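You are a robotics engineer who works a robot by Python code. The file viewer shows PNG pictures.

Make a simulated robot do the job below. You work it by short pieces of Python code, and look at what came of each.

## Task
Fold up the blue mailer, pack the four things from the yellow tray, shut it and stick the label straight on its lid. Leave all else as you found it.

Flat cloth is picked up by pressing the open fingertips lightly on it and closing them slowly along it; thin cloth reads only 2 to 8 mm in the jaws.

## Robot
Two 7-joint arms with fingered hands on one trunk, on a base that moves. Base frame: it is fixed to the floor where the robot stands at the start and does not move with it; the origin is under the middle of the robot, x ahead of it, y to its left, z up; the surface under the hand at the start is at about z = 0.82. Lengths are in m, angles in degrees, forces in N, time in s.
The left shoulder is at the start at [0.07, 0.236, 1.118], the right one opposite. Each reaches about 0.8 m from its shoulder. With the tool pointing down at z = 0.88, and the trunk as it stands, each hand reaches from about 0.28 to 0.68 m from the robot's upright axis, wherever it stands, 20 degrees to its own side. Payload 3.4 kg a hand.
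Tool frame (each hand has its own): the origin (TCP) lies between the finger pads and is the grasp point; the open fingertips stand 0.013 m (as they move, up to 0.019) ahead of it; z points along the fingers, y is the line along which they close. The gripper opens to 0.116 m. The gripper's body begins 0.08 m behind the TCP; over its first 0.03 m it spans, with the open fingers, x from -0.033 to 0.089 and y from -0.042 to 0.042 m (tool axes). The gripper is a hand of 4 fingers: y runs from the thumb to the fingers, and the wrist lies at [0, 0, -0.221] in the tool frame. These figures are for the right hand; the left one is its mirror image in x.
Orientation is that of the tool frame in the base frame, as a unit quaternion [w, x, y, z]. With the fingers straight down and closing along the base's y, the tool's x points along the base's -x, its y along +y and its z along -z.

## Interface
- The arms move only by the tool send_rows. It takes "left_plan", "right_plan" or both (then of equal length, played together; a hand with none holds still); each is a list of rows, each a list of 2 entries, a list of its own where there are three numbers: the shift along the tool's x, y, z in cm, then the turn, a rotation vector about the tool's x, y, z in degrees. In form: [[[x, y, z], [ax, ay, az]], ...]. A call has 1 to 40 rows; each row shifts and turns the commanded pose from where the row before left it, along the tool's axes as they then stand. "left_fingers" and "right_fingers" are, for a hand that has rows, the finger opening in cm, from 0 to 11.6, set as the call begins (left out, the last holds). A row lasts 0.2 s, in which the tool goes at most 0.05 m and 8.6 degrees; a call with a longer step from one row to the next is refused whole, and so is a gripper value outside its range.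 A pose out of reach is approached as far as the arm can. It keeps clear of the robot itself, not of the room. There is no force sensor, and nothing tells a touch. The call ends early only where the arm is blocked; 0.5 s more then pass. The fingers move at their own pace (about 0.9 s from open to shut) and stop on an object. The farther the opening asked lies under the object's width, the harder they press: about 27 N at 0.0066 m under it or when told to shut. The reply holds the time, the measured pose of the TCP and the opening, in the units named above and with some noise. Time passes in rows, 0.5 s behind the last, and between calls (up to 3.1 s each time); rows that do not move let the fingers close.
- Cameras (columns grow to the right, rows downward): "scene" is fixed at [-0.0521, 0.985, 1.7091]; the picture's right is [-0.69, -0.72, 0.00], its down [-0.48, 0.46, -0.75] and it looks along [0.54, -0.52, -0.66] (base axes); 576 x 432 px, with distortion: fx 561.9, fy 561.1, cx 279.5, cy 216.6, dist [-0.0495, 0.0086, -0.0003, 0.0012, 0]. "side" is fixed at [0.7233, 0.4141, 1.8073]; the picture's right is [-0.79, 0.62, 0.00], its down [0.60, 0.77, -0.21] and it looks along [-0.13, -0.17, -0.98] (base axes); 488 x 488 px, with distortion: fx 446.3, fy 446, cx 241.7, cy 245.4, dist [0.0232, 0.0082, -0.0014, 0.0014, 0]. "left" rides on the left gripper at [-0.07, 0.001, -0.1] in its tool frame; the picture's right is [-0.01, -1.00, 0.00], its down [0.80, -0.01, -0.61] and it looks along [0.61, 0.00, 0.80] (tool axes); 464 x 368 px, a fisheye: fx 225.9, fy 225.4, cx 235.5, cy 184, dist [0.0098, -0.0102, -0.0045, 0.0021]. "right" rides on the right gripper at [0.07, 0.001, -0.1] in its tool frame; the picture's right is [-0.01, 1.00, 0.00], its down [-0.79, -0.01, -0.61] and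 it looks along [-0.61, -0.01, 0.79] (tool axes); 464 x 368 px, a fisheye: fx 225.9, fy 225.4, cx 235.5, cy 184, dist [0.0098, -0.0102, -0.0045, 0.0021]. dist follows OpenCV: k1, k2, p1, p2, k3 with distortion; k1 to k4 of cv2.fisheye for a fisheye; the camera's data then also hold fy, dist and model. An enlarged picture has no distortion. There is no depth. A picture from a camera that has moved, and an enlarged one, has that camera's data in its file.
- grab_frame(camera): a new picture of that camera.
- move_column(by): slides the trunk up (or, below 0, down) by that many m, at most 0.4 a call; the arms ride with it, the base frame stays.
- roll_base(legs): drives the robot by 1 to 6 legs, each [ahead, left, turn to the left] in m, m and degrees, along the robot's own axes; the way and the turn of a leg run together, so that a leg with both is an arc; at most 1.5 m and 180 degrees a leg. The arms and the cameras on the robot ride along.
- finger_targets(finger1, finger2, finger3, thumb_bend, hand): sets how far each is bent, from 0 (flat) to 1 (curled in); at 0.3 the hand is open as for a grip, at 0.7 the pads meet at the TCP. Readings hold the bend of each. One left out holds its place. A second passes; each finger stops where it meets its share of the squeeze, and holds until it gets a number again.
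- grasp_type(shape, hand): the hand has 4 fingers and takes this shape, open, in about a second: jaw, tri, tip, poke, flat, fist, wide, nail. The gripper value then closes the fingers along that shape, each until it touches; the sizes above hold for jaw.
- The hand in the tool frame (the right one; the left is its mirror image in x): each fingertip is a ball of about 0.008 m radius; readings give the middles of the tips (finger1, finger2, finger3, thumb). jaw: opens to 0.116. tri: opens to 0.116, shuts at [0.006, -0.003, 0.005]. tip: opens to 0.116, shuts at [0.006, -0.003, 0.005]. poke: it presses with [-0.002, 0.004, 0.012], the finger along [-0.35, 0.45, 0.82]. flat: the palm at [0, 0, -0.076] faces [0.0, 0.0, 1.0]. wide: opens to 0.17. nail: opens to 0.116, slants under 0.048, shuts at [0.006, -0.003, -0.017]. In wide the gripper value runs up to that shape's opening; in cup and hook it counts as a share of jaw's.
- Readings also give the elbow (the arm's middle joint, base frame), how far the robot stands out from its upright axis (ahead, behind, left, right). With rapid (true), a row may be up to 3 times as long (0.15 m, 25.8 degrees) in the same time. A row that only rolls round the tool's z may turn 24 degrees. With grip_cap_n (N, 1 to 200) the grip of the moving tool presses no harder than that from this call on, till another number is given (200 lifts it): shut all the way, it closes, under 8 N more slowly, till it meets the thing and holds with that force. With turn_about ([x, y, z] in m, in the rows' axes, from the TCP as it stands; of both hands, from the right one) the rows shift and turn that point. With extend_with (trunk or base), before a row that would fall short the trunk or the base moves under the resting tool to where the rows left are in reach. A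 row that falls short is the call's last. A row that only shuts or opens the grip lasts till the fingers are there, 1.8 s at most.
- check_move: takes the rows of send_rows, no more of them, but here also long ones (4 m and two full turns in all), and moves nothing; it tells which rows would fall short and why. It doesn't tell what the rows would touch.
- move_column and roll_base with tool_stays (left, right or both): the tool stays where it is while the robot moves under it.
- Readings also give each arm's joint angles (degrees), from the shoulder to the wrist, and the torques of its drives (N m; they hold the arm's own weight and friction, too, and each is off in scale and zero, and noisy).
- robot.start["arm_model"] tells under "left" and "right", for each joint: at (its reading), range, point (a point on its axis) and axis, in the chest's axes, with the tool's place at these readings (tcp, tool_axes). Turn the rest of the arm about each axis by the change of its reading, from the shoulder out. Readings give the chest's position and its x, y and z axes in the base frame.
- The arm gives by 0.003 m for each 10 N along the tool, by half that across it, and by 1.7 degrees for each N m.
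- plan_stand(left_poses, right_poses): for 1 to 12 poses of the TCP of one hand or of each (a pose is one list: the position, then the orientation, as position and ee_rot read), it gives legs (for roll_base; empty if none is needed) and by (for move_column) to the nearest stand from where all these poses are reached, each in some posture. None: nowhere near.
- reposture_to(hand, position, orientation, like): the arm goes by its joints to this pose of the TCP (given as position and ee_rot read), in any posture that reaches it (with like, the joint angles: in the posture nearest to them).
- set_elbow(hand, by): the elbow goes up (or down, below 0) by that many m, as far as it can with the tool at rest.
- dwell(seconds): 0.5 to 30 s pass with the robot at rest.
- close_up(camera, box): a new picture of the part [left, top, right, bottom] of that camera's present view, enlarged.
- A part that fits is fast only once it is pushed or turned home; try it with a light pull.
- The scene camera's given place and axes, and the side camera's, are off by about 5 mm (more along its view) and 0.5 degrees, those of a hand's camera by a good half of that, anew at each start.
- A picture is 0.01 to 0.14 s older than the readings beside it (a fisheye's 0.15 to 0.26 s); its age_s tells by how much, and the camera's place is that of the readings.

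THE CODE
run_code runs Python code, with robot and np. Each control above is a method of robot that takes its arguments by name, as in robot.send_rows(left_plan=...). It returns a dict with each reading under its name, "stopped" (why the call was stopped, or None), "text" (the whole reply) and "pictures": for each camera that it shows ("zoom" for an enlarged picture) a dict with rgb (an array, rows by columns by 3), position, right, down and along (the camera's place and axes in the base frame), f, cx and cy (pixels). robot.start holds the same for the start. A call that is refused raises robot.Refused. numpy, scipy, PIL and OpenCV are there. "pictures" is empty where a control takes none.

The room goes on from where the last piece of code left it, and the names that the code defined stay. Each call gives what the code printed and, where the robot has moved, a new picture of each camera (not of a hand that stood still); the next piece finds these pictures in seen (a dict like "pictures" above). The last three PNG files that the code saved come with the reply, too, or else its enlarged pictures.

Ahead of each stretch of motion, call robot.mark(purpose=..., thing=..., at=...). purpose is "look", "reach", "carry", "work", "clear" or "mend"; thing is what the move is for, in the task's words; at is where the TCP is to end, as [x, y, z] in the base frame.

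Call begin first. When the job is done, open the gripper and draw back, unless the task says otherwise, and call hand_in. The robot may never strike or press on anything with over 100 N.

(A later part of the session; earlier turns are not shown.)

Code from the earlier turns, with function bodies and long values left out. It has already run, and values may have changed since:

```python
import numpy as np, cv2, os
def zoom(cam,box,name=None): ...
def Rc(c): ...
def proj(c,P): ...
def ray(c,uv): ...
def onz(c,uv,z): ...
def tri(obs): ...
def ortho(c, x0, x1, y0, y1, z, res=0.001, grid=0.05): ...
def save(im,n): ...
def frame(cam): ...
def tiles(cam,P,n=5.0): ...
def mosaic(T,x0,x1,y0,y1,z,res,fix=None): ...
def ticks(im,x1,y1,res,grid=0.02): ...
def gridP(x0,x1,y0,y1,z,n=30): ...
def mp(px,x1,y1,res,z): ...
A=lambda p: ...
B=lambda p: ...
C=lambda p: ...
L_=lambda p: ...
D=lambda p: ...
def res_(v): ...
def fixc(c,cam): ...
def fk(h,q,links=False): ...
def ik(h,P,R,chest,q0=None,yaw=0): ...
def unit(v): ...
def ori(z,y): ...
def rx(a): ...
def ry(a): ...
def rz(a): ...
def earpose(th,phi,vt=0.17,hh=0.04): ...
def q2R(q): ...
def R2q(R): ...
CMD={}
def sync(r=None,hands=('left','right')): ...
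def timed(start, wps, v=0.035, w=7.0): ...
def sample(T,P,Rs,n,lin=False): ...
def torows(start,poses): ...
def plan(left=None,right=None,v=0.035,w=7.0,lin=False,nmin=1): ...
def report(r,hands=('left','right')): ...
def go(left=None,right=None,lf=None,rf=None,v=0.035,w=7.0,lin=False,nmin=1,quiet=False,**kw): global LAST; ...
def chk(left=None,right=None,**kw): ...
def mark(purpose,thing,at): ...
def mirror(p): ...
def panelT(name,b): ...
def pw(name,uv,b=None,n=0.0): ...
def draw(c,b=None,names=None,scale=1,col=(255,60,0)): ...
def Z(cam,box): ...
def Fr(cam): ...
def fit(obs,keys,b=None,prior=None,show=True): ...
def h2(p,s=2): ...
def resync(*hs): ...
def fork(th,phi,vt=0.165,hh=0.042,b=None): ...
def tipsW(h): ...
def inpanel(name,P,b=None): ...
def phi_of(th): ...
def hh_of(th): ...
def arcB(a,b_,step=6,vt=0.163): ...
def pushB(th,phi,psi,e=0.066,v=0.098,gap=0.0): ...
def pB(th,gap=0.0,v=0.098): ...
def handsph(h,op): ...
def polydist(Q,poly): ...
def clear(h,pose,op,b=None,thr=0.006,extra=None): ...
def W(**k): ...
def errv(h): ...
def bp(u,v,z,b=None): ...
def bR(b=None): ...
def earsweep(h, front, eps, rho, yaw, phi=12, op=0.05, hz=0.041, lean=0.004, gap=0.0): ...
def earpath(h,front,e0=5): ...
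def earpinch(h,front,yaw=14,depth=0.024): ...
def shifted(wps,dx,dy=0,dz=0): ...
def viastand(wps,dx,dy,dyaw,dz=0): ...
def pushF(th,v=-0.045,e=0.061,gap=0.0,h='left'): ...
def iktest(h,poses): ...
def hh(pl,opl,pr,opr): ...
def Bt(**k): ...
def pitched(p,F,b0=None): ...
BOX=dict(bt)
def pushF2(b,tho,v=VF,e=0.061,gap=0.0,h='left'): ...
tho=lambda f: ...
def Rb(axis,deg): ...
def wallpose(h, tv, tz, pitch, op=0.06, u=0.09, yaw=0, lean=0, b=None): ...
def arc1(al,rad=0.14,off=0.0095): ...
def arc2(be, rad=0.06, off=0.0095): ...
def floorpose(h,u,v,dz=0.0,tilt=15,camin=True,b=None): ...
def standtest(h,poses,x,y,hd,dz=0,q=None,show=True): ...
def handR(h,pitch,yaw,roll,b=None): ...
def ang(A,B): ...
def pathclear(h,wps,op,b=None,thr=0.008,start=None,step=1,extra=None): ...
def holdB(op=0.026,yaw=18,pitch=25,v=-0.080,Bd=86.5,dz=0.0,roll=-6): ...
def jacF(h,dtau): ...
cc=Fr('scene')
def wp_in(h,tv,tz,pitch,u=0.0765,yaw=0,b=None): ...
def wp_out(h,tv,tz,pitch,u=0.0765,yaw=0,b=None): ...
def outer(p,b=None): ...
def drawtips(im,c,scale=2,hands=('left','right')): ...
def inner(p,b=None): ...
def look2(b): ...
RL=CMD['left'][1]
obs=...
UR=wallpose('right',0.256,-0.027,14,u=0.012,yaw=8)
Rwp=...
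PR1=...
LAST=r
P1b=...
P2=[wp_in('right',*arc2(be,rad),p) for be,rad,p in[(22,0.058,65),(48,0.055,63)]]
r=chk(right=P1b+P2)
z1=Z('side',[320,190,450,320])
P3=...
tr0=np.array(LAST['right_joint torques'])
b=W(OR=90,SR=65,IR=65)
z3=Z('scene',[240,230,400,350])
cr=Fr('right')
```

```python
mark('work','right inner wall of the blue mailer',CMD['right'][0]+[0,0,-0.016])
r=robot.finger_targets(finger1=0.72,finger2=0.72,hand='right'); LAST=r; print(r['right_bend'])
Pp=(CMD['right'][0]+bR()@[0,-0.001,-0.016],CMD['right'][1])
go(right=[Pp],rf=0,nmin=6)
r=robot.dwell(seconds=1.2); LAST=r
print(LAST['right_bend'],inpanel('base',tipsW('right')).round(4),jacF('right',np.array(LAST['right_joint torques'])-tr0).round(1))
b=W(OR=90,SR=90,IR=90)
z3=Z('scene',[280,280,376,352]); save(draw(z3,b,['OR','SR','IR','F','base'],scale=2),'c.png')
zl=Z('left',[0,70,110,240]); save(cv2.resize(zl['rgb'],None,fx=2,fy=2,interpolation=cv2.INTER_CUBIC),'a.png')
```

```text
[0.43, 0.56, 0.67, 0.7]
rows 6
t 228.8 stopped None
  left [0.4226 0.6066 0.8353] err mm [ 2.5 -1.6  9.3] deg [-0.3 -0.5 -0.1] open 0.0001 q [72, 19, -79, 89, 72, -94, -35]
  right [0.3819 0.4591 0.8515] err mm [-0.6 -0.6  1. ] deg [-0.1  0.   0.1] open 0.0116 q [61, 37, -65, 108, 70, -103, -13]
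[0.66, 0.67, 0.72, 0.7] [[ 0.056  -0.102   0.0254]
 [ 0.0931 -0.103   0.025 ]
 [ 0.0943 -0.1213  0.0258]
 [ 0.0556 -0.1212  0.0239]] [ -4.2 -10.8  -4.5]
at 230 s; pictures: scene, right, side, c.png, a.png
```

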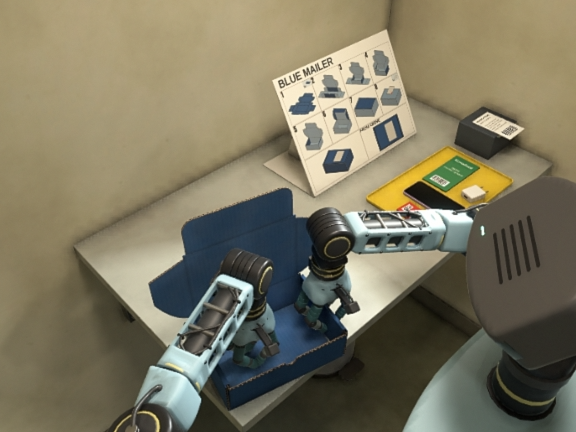

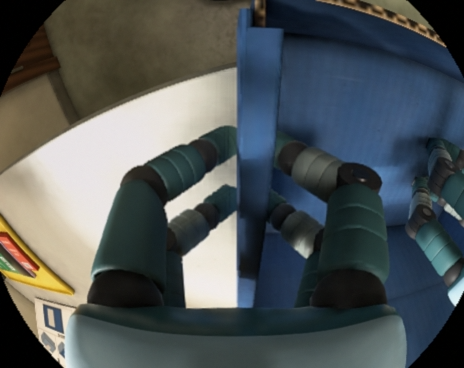

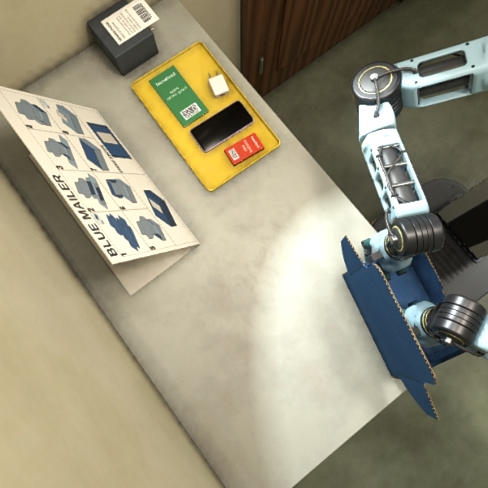

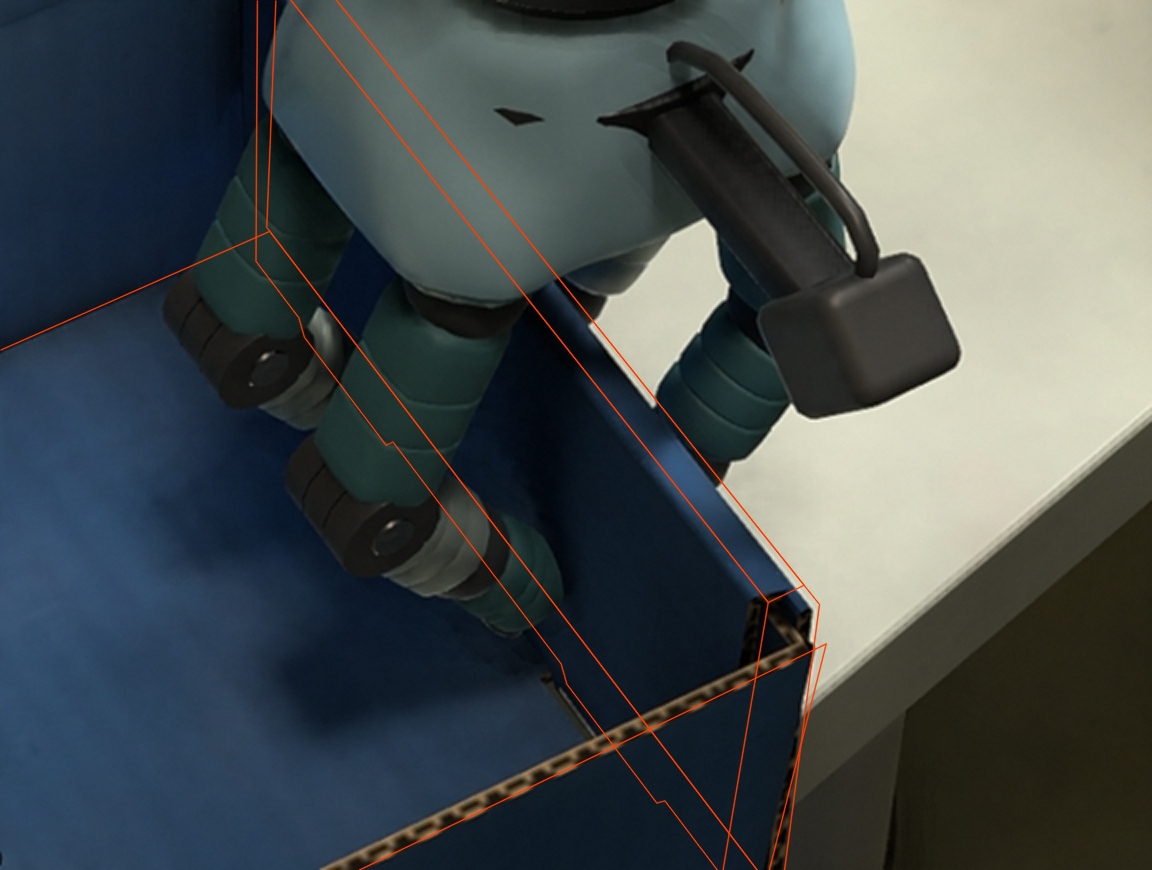

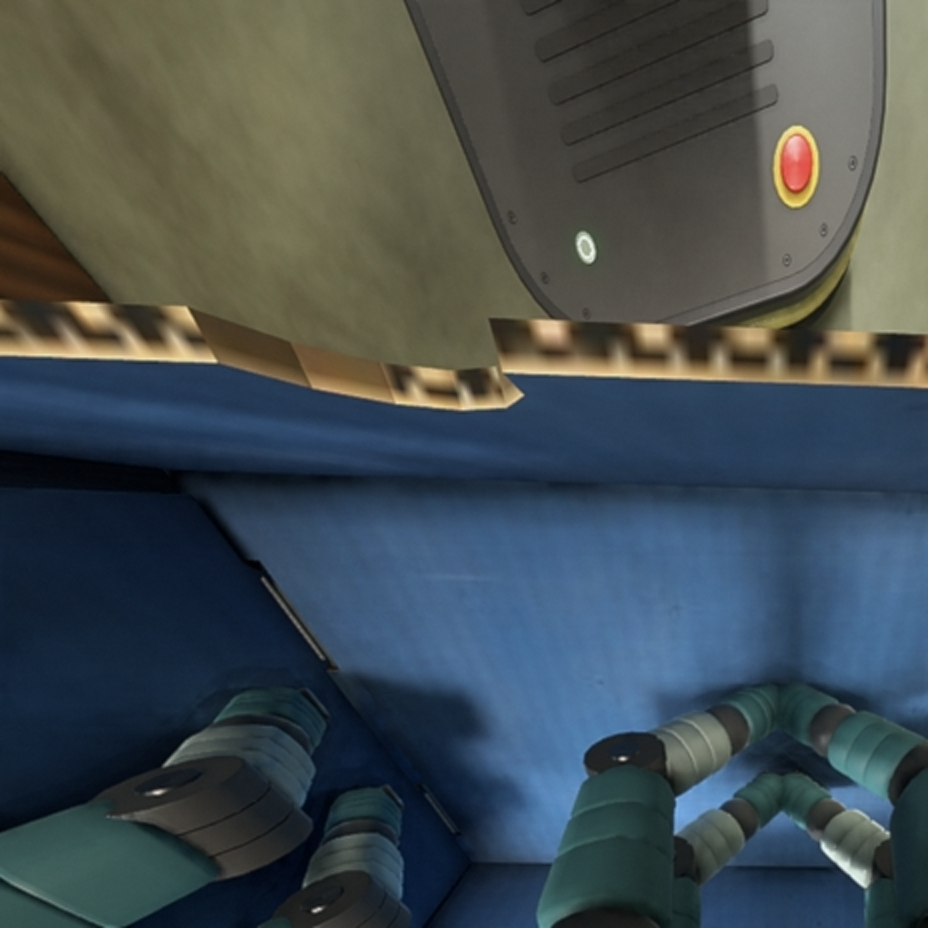

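```python
Pp=(CMD['right'][0]+bR()@[0,-0.001,-0.009],CMD['right'][1])
mark('work','right inner wall of the blue mailer',Pp[0])
go(right=[Pp],nmin=3,quiet=True); print(jacF('right',np.array(LAST['right_joint torques'])-tr0).round(1))
def tabsR(n):
    zl=Z('left',[10,85,90,225]); save(cv2.resize(zl['rgb'],None,fx=2,fy=2,interpolation=cv2.INTER_CUBIC),n)
tabsR('a.png')
Pp=(CMD['right'][0]+bR()@[0,0.002,0.014],CMD['right'][1])
mark('clear','right side wall of the blue mailer',Pp[0])
go(right=[Pp],rf=3,nmin=4)
print(inpanel('base',tipsW('right')).round(4))
tabsR('b.png')
z3=Z('scene',[280,280,376,352]); save(drawtips(draw(z3,b,['OR','SR','IR','F','base'],scale=2),z3),'c.png')
```

```text
[-5.3 -7.3 16. ]
rows 4
t 232.3 stopped None
  left [0.4228 0.6072 0.8353] err mm [ 2.7 -1.   9.3] deg [-0.4 -0.5  0. ] open 0.0001 q [72, 19, -79, 89, 72, -94, -35]
  right [0.3824 0.4626 0.8562] err mm [-0.3  2.   0.7] deg [ 0.   0.1 -0.1] open 0.0305 q [61, 36, -65, 108, 70, -104, -12]
[[ 0.0567 -0.088   0.0296]
 [ 0.0946 -0.0885  0.03  ]
 [ 0.0942 -0.1358  0.0298]
 [ 0.0576 -0.135   0.0295]]
at 232 s; pictures: scene, right, side, a.png, b.png, c.png
```

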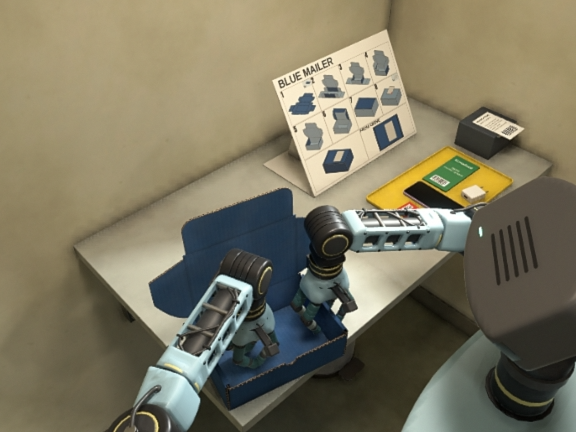

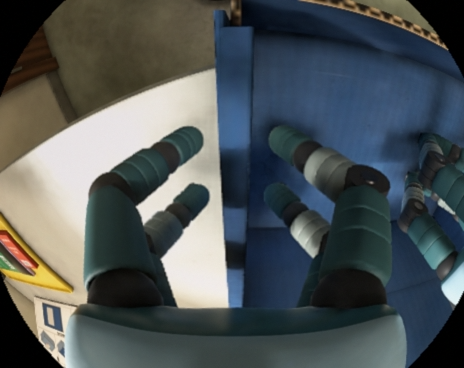

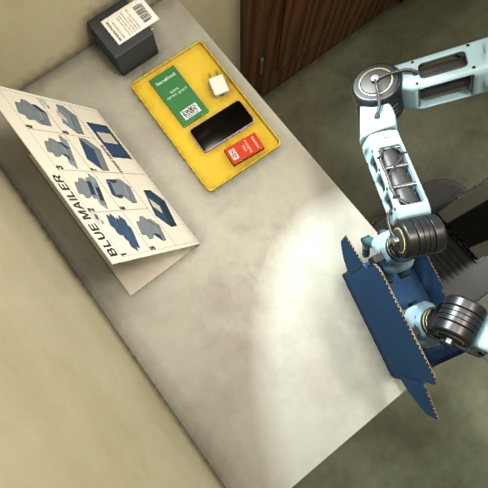

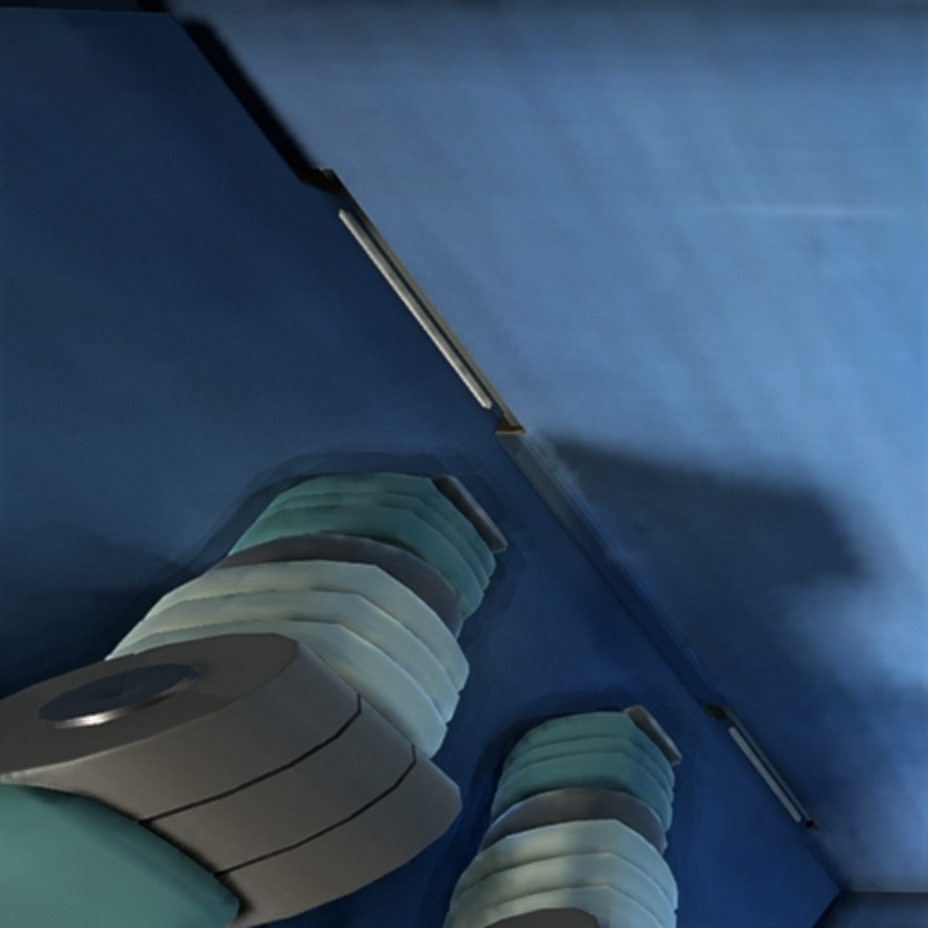

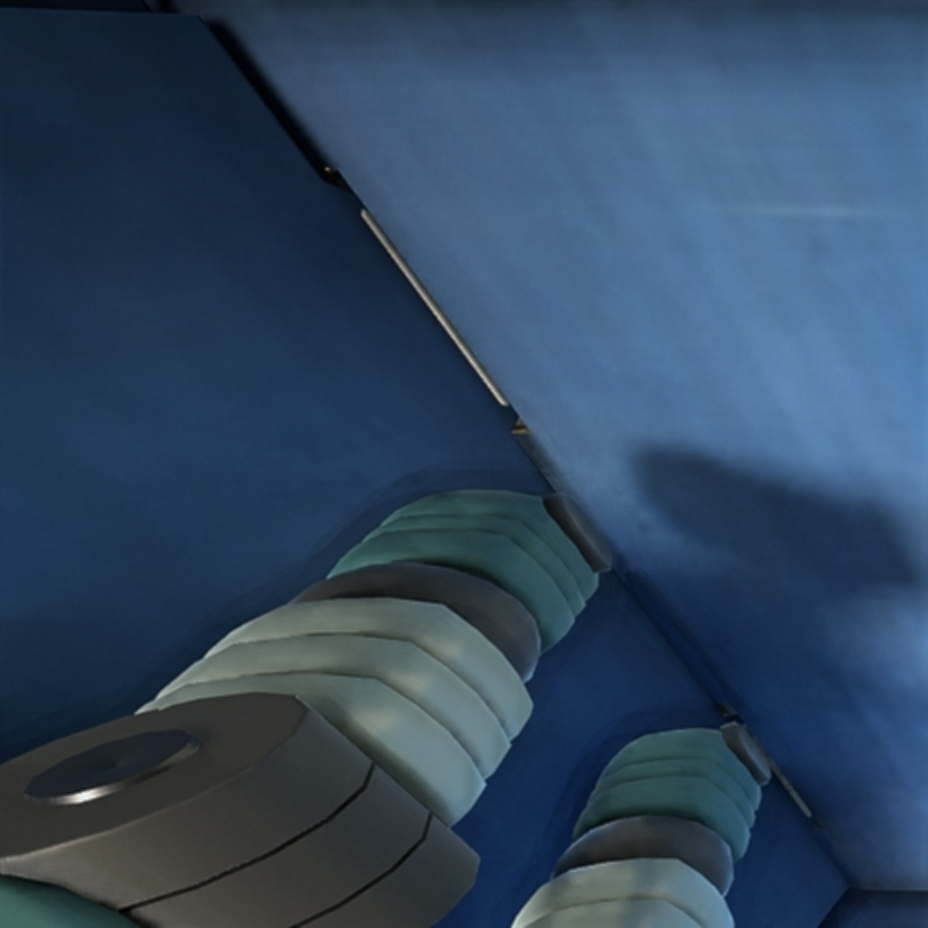

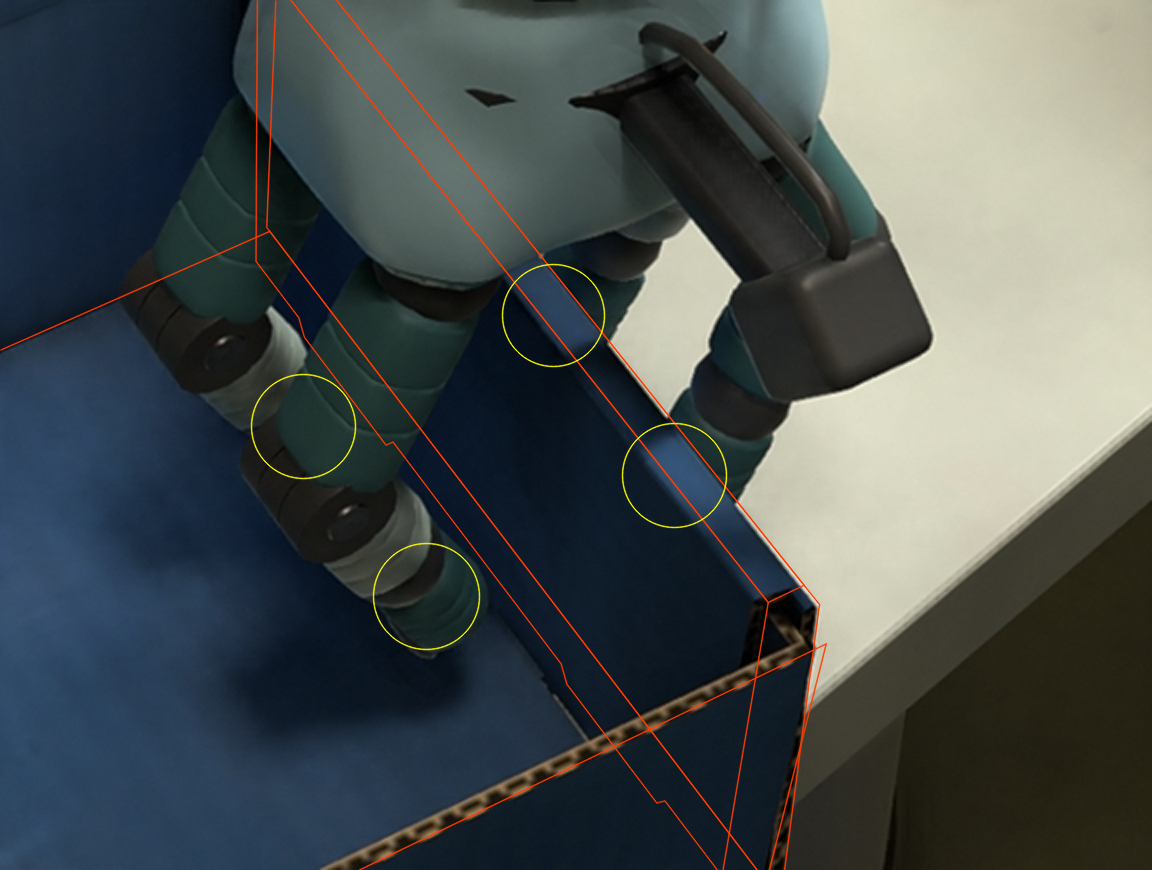

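```python
BOX.update(OR=90,SR=90,IR=90,FER=90,BER=90)
resync('right'); RR=CMD['right'][1]; p0=CMD['right'][0].copy()
mark('reach','right wall of the blue mailer',p0)
go(left=[(bp(0.074,0.042,0.05),RL),(bp(0.06,0.055,0.13),RL)],right=[(p0,RR)],rf=0,grip_cap_n=18,nmin=7)
print(LAST['right_bend'],LAST['right_opening'])
P2=(np.array([0.45,0.468,p0[2]+0.0005]),rz(14.2)@RR)
mark('carry','blue mailer',P2[0])
go(right=[P2],v=0.012,w=3)
cs=Fr('side'); b=W(x=0.45-0.0755,y=0.468+0.112,yaw=0); save(draw(cs,b,scale=2),'a.png')
```

```text
rows 7
t 235.0 stopped None
  left [0.4079 0.6273 0.9502] err mm [ 0.  -0.3 -1.3] deg [-0.2  0.1  0. ] open 0.0001 q [85, 24, -76, 96, 87, -102, -31]
  right [0.3832 0.462  0.854 ] err mm [ 0.8 -0.6 -2.2] deg [ 0.1  0.2 -0.1] open 0.0042 q [60, 36, -65, 109, 70, -103, -12]
[0.68, 0.69, 0.7, 0.69] 0.0042
rows 6
t 236.8 stopped None
  left [0.4079 0.6271 0.9504] err mm [ 0.  -0.5 -1.1] deg [-0.2  0.1  0. ] open 0.0001 q [85, 24, -76, 96, 87, -102, -31]
  right [0.4494 0.4656 0.8568] err mm [-0.6 -2.4  0.1] deg [-0.1  0.2 -0. ] open 0.0042 q [66, 29, -66, 91, 69, -101, -36]
at 237 s; pictures: scene, right, left, side, a.png
```

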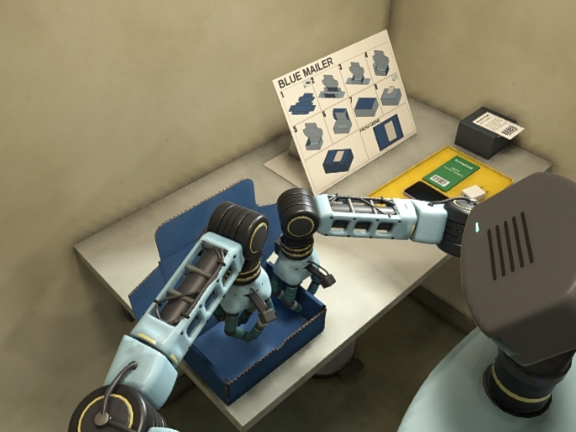

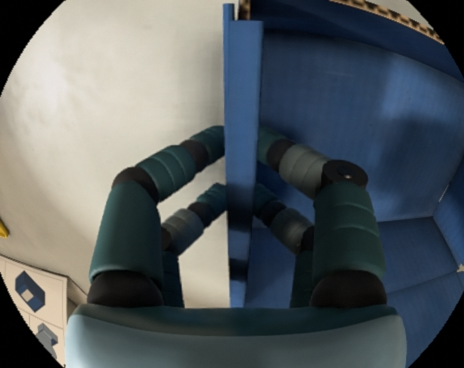

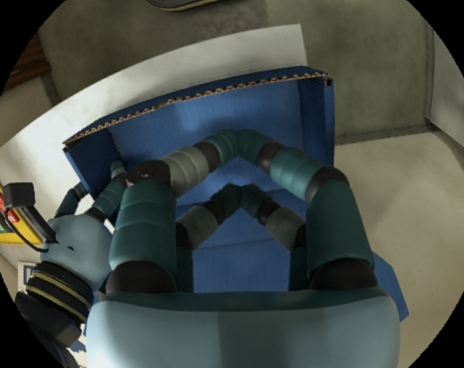

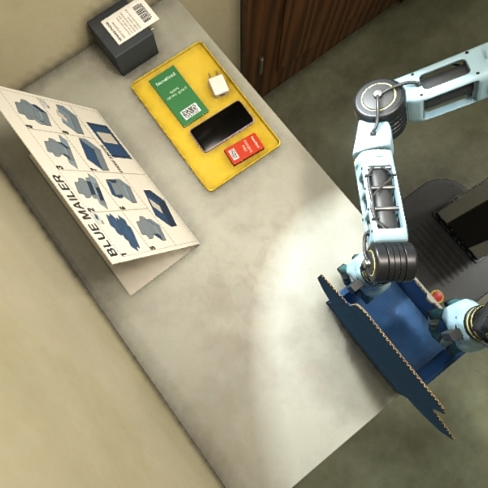

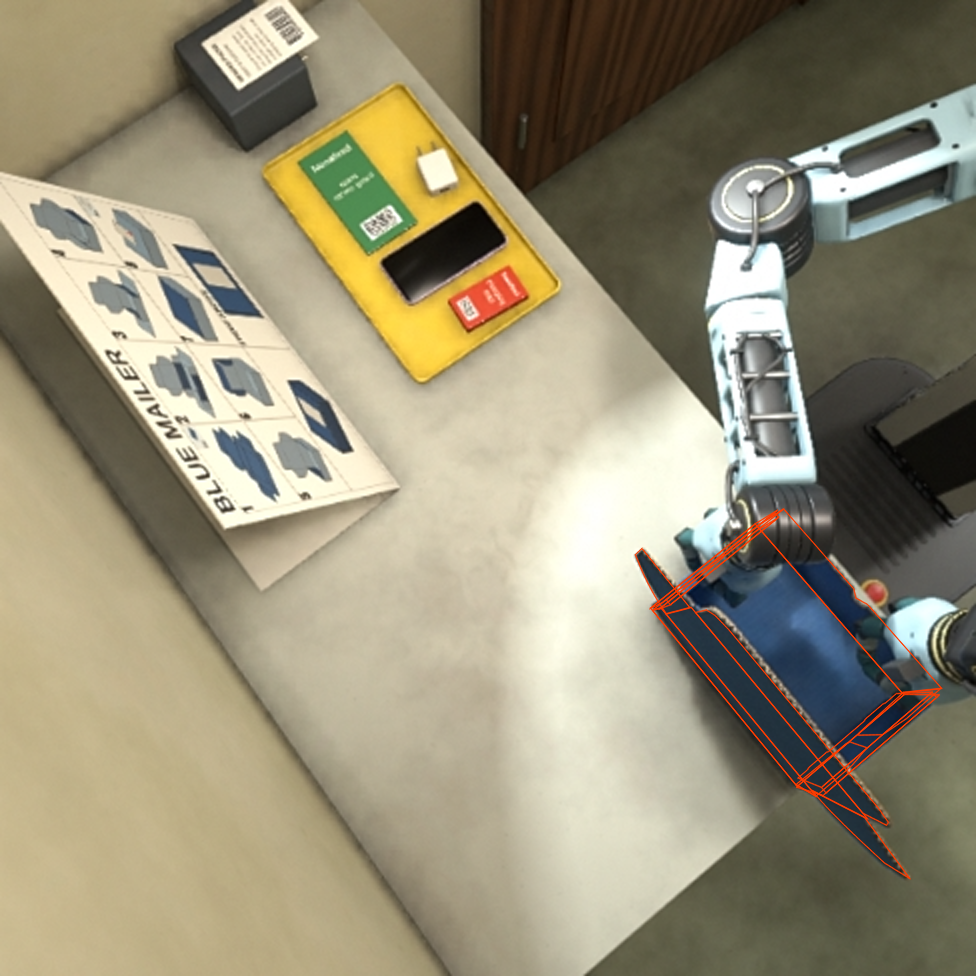

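```python
mark('carry','blue mailer',[0.465,0.19,0.857])
r=robot.roll_base(legs=[[0.017,-0.28,1.1]],tool_stays='left'); LAST=r; sync(r); print(r['stopped'],r['time_s'],r['robot x, y, heading'],r['left_position'],r['right_position'],r['left_joint angles'],r['right_joint angles'],r['chest position'])
p,Rr_=CMD['right']; yw=np.degrees(np.arctan2(-Rr_[1,0],-Rr_[0,0])); o=p+rz(yw)@[-0.0755,0.112,0]
BOX.update(x=o[0],y=o[1],yaw=yw,DR=3); print(BOX)
cs=Fr('side'); cc=Fr('scene'); save(draw(cs,scale=2),'a.png'); save(draw(cc,scale=2),'b.png')
```

```text
None 242.7 [-0.0396, 0.3182, -0.6] [0.4079, 0.6317, 0.9509] [0.4634, 0.1999, 0.8555] [79.6, 69.8, -68.8, 109.6, 90.5, -101.8, -64.1] [66.3, 29.0, -66.4, 90.9, 69.0, -101.0, -35.8] [-0.0326, 0.3182, 1.1218]
{'F': 84.5, 'B': 85, 'lid': 1, 'T': 0.0, 'FEL': 90, 'BEL': 90, 'OL': 90, 'SL': 90, 'IL': 90, 'DL': 0, 'FER': 90, 'BER': 90, 'OR': 90, 'SR': 90, 'IR': 90, 'DR': 3, 'x': np.float64(0.38611755654941526), 'y': np.float64(0.3106775876895104), 'yaw': np.float64(0.9168274855569906), 'z': np.float64(0.8215), 'pitch': 0, 'roll': 0}
at 243 s; pictures: scene, right, left, side, a.png, b.png
```

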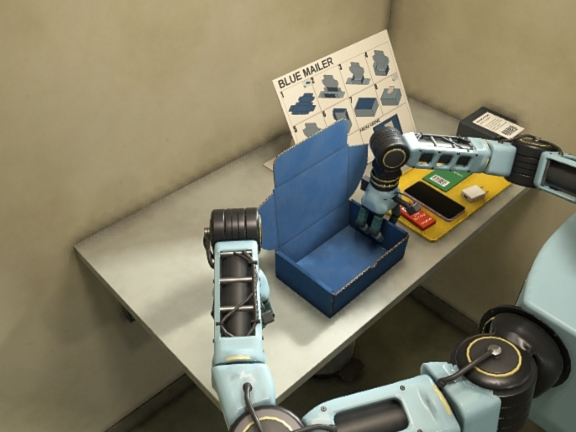

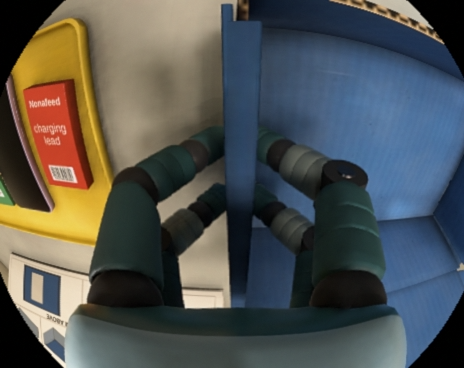

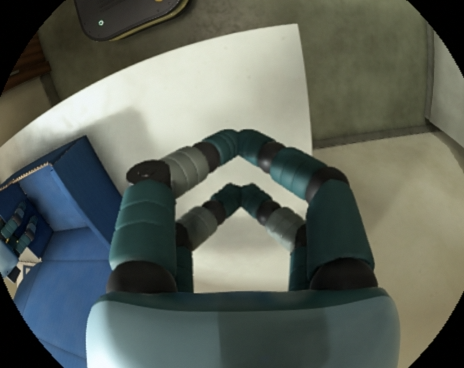

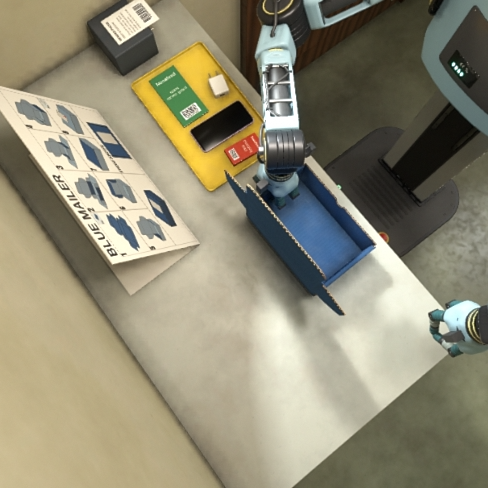

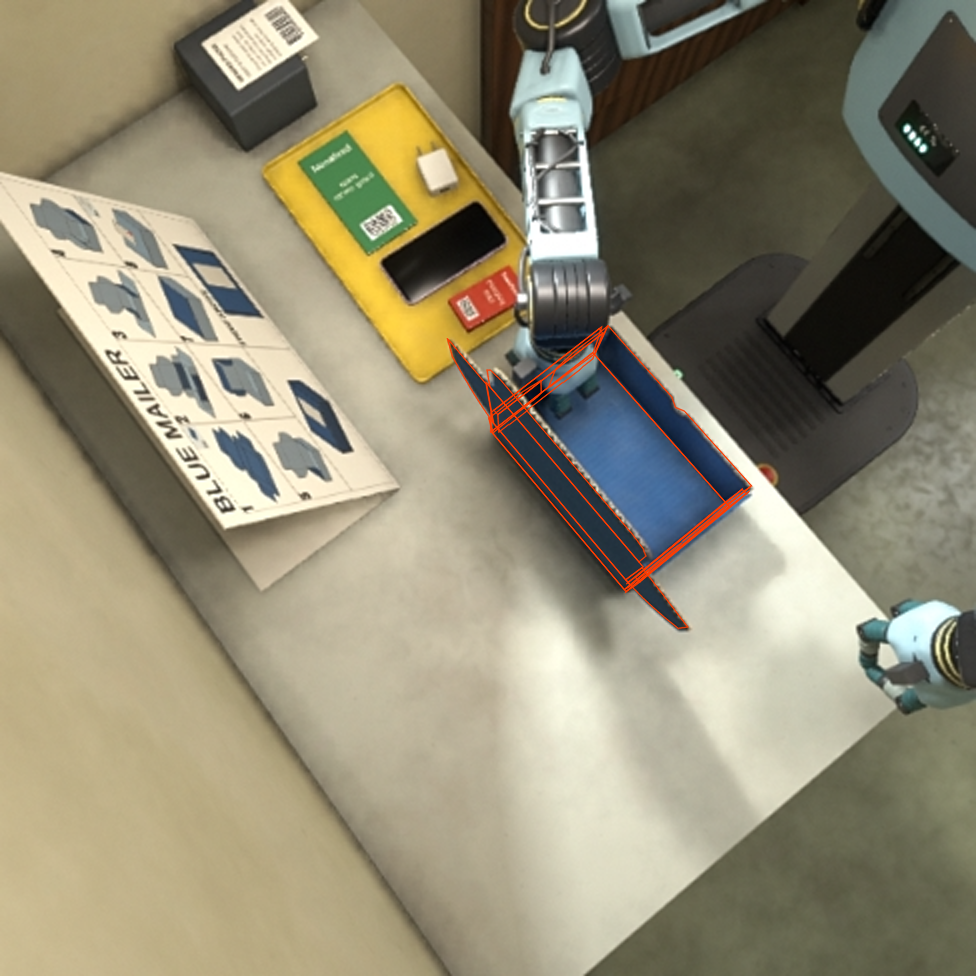

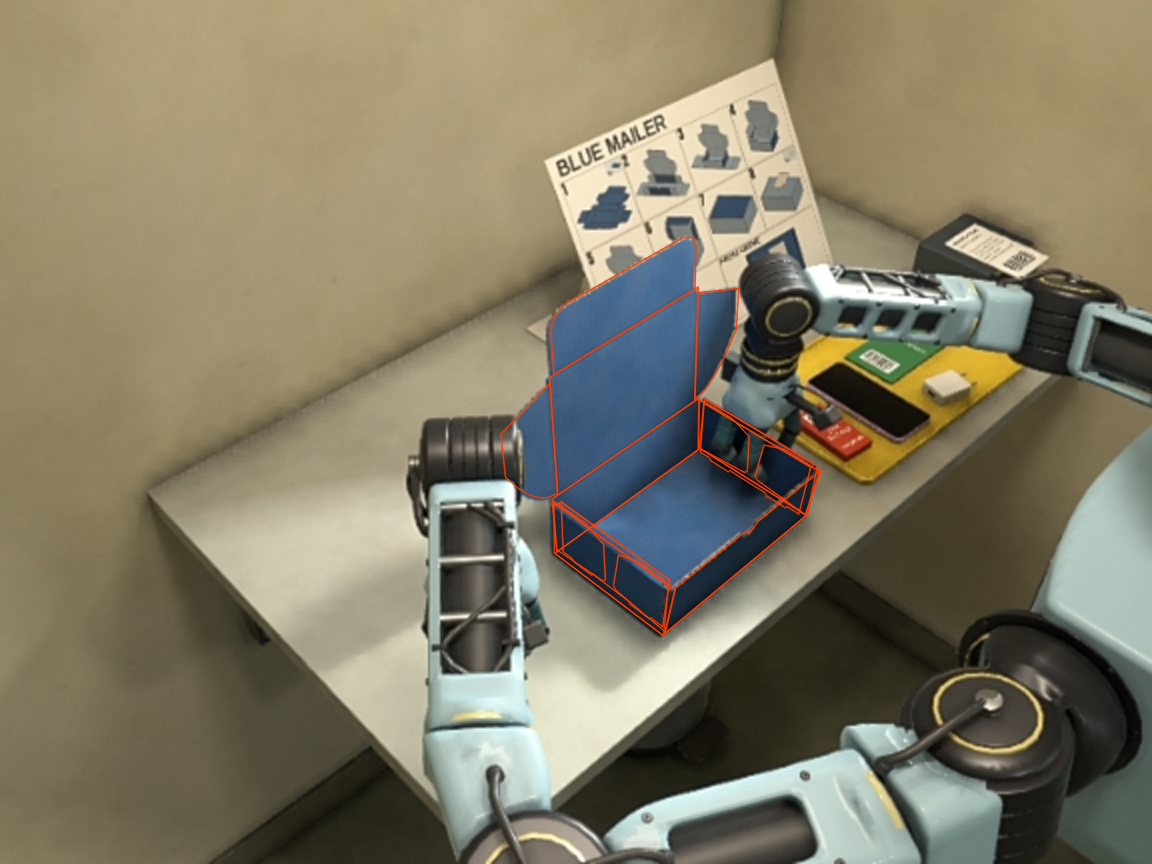

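```python
p0,RR=CMD['right']; p0=p0.copy(); Rz_=rz(BOX['yaw'])
def tabsR2(n):
    zl=Z('scene',[345,205,441,277]); save(cv2.resize(zl['rgb'],None,fx=2,fy=2,interpolation=cv2.INTER_CUBIC),n)
top=p0+Rz_@[0,-0.0035,0]; top[2]=0.8215+0.0805
mark('work','right inner wall of the blue mailer',top)
go(right=[(p0+[0,0,0.004],RR,0.002),(p0+[0,0,0.045],RR),(top+[0,0,0.022],RR)],rf=2.6,grip_cap_n=200,v=0.025,quiet=True)
tabsR2('a.png')
go(right=[(top+[0,0,0.019],RR)],rf=0,nmin=3,quiet=True)
tr0=np.array(LAST['right_joint torques'])
go(right=[(top,RR)],nmin=4)
print(LAST['right_bend'],inpanel('base',tipsW('right')).round(4),jacF('right',np.array(LAST['right_joint torques'])-tr0).round(1))
tabsR2('b.png')
```

```text
rows 4
t 248.6 stopped None
  left [0.4064 0.6329 0.9509] err mm [-1.5  1.2  0. ] deg [0. 0. 0.] open 0.0001 q [79, 70, -69, 109, 90, -102, -64]
  right [0.4632 0.1971 0.9125] err mm [-0.3  0.7 10.5] deg [ 0.5  0.  -0.1] open 0.0 q [76, 31, -70, 92, 78, -102, -34]
[0.71, 0.72, 0.71, 0.71] [[ 0.0565 -0.1099  0.0882]
 [ 0.094  -0.1123  0.0868]
 [ 0.0952 -0.1206  0.0875]
 [ 0.0561 -0.1188  0.0873]] [ 0.9 -0.6 20.6]
at 249 s; pictures: scene, right, side, a.png, b.png
```

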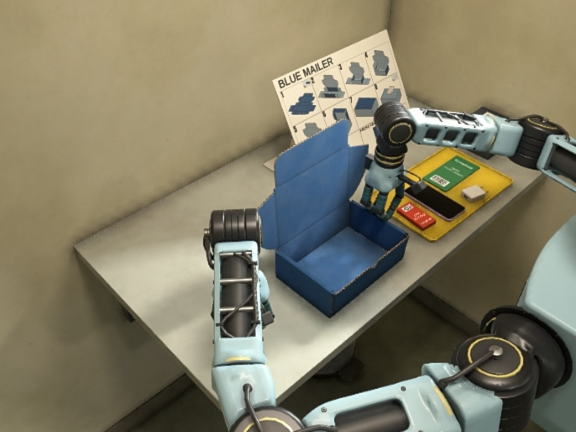

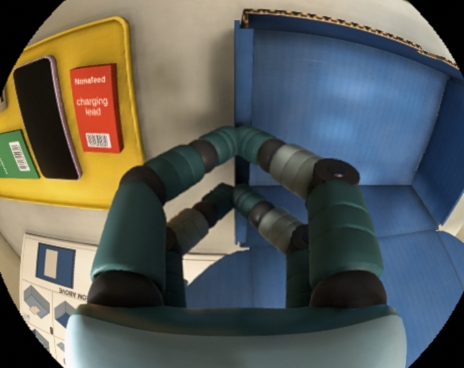

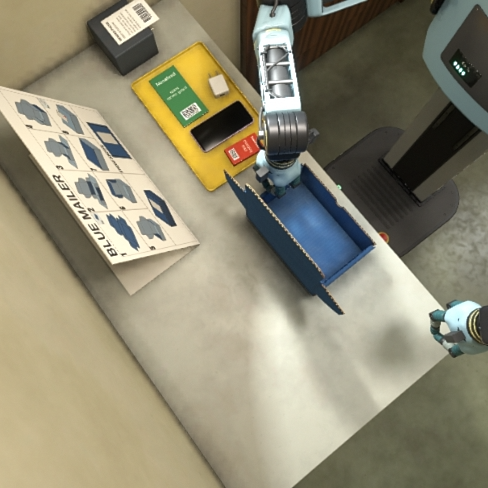

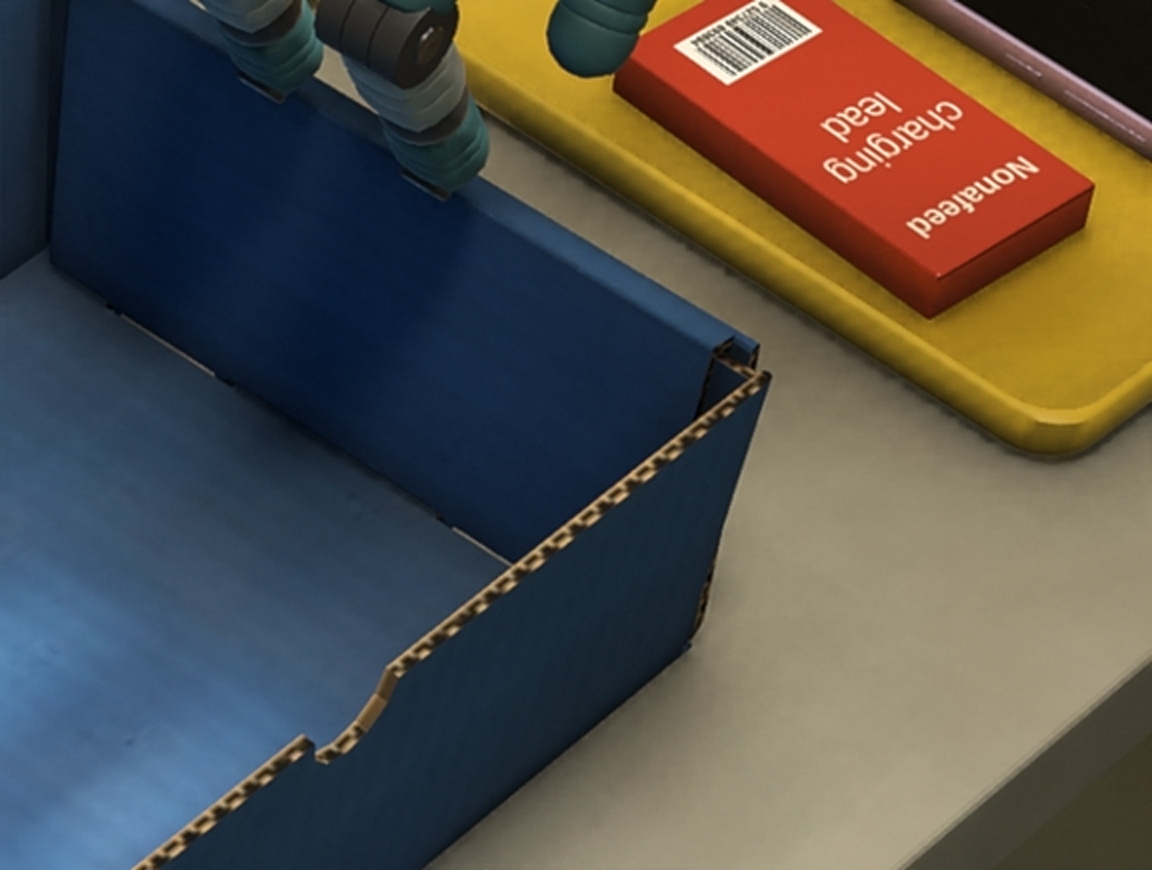

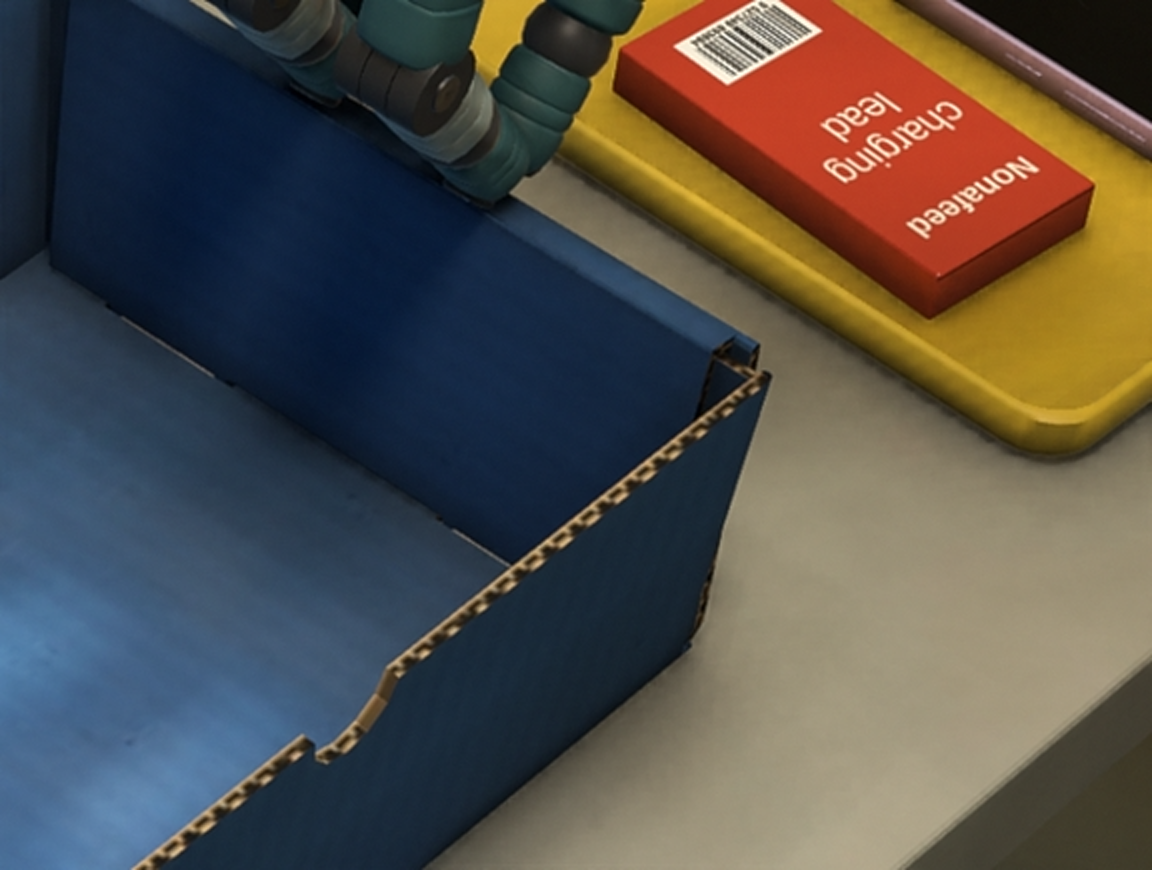

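```python
s1=Z('side',[145,55,245,155]); s2=Z('side',[185,90,275,180]); c1=Z('scene',[395,145,505,228]); 
def up(c): return cv2.resize(c['rgb'],None,fx=2,fy=2,interpolation=cv2.INTER_CUBIC)
save(up(s1),'a.png'); save(up(s2),'b.png'); save(up(c1),'c.png')
```

```text
at 249 s; pictures: a.png, b.png, c.png
```

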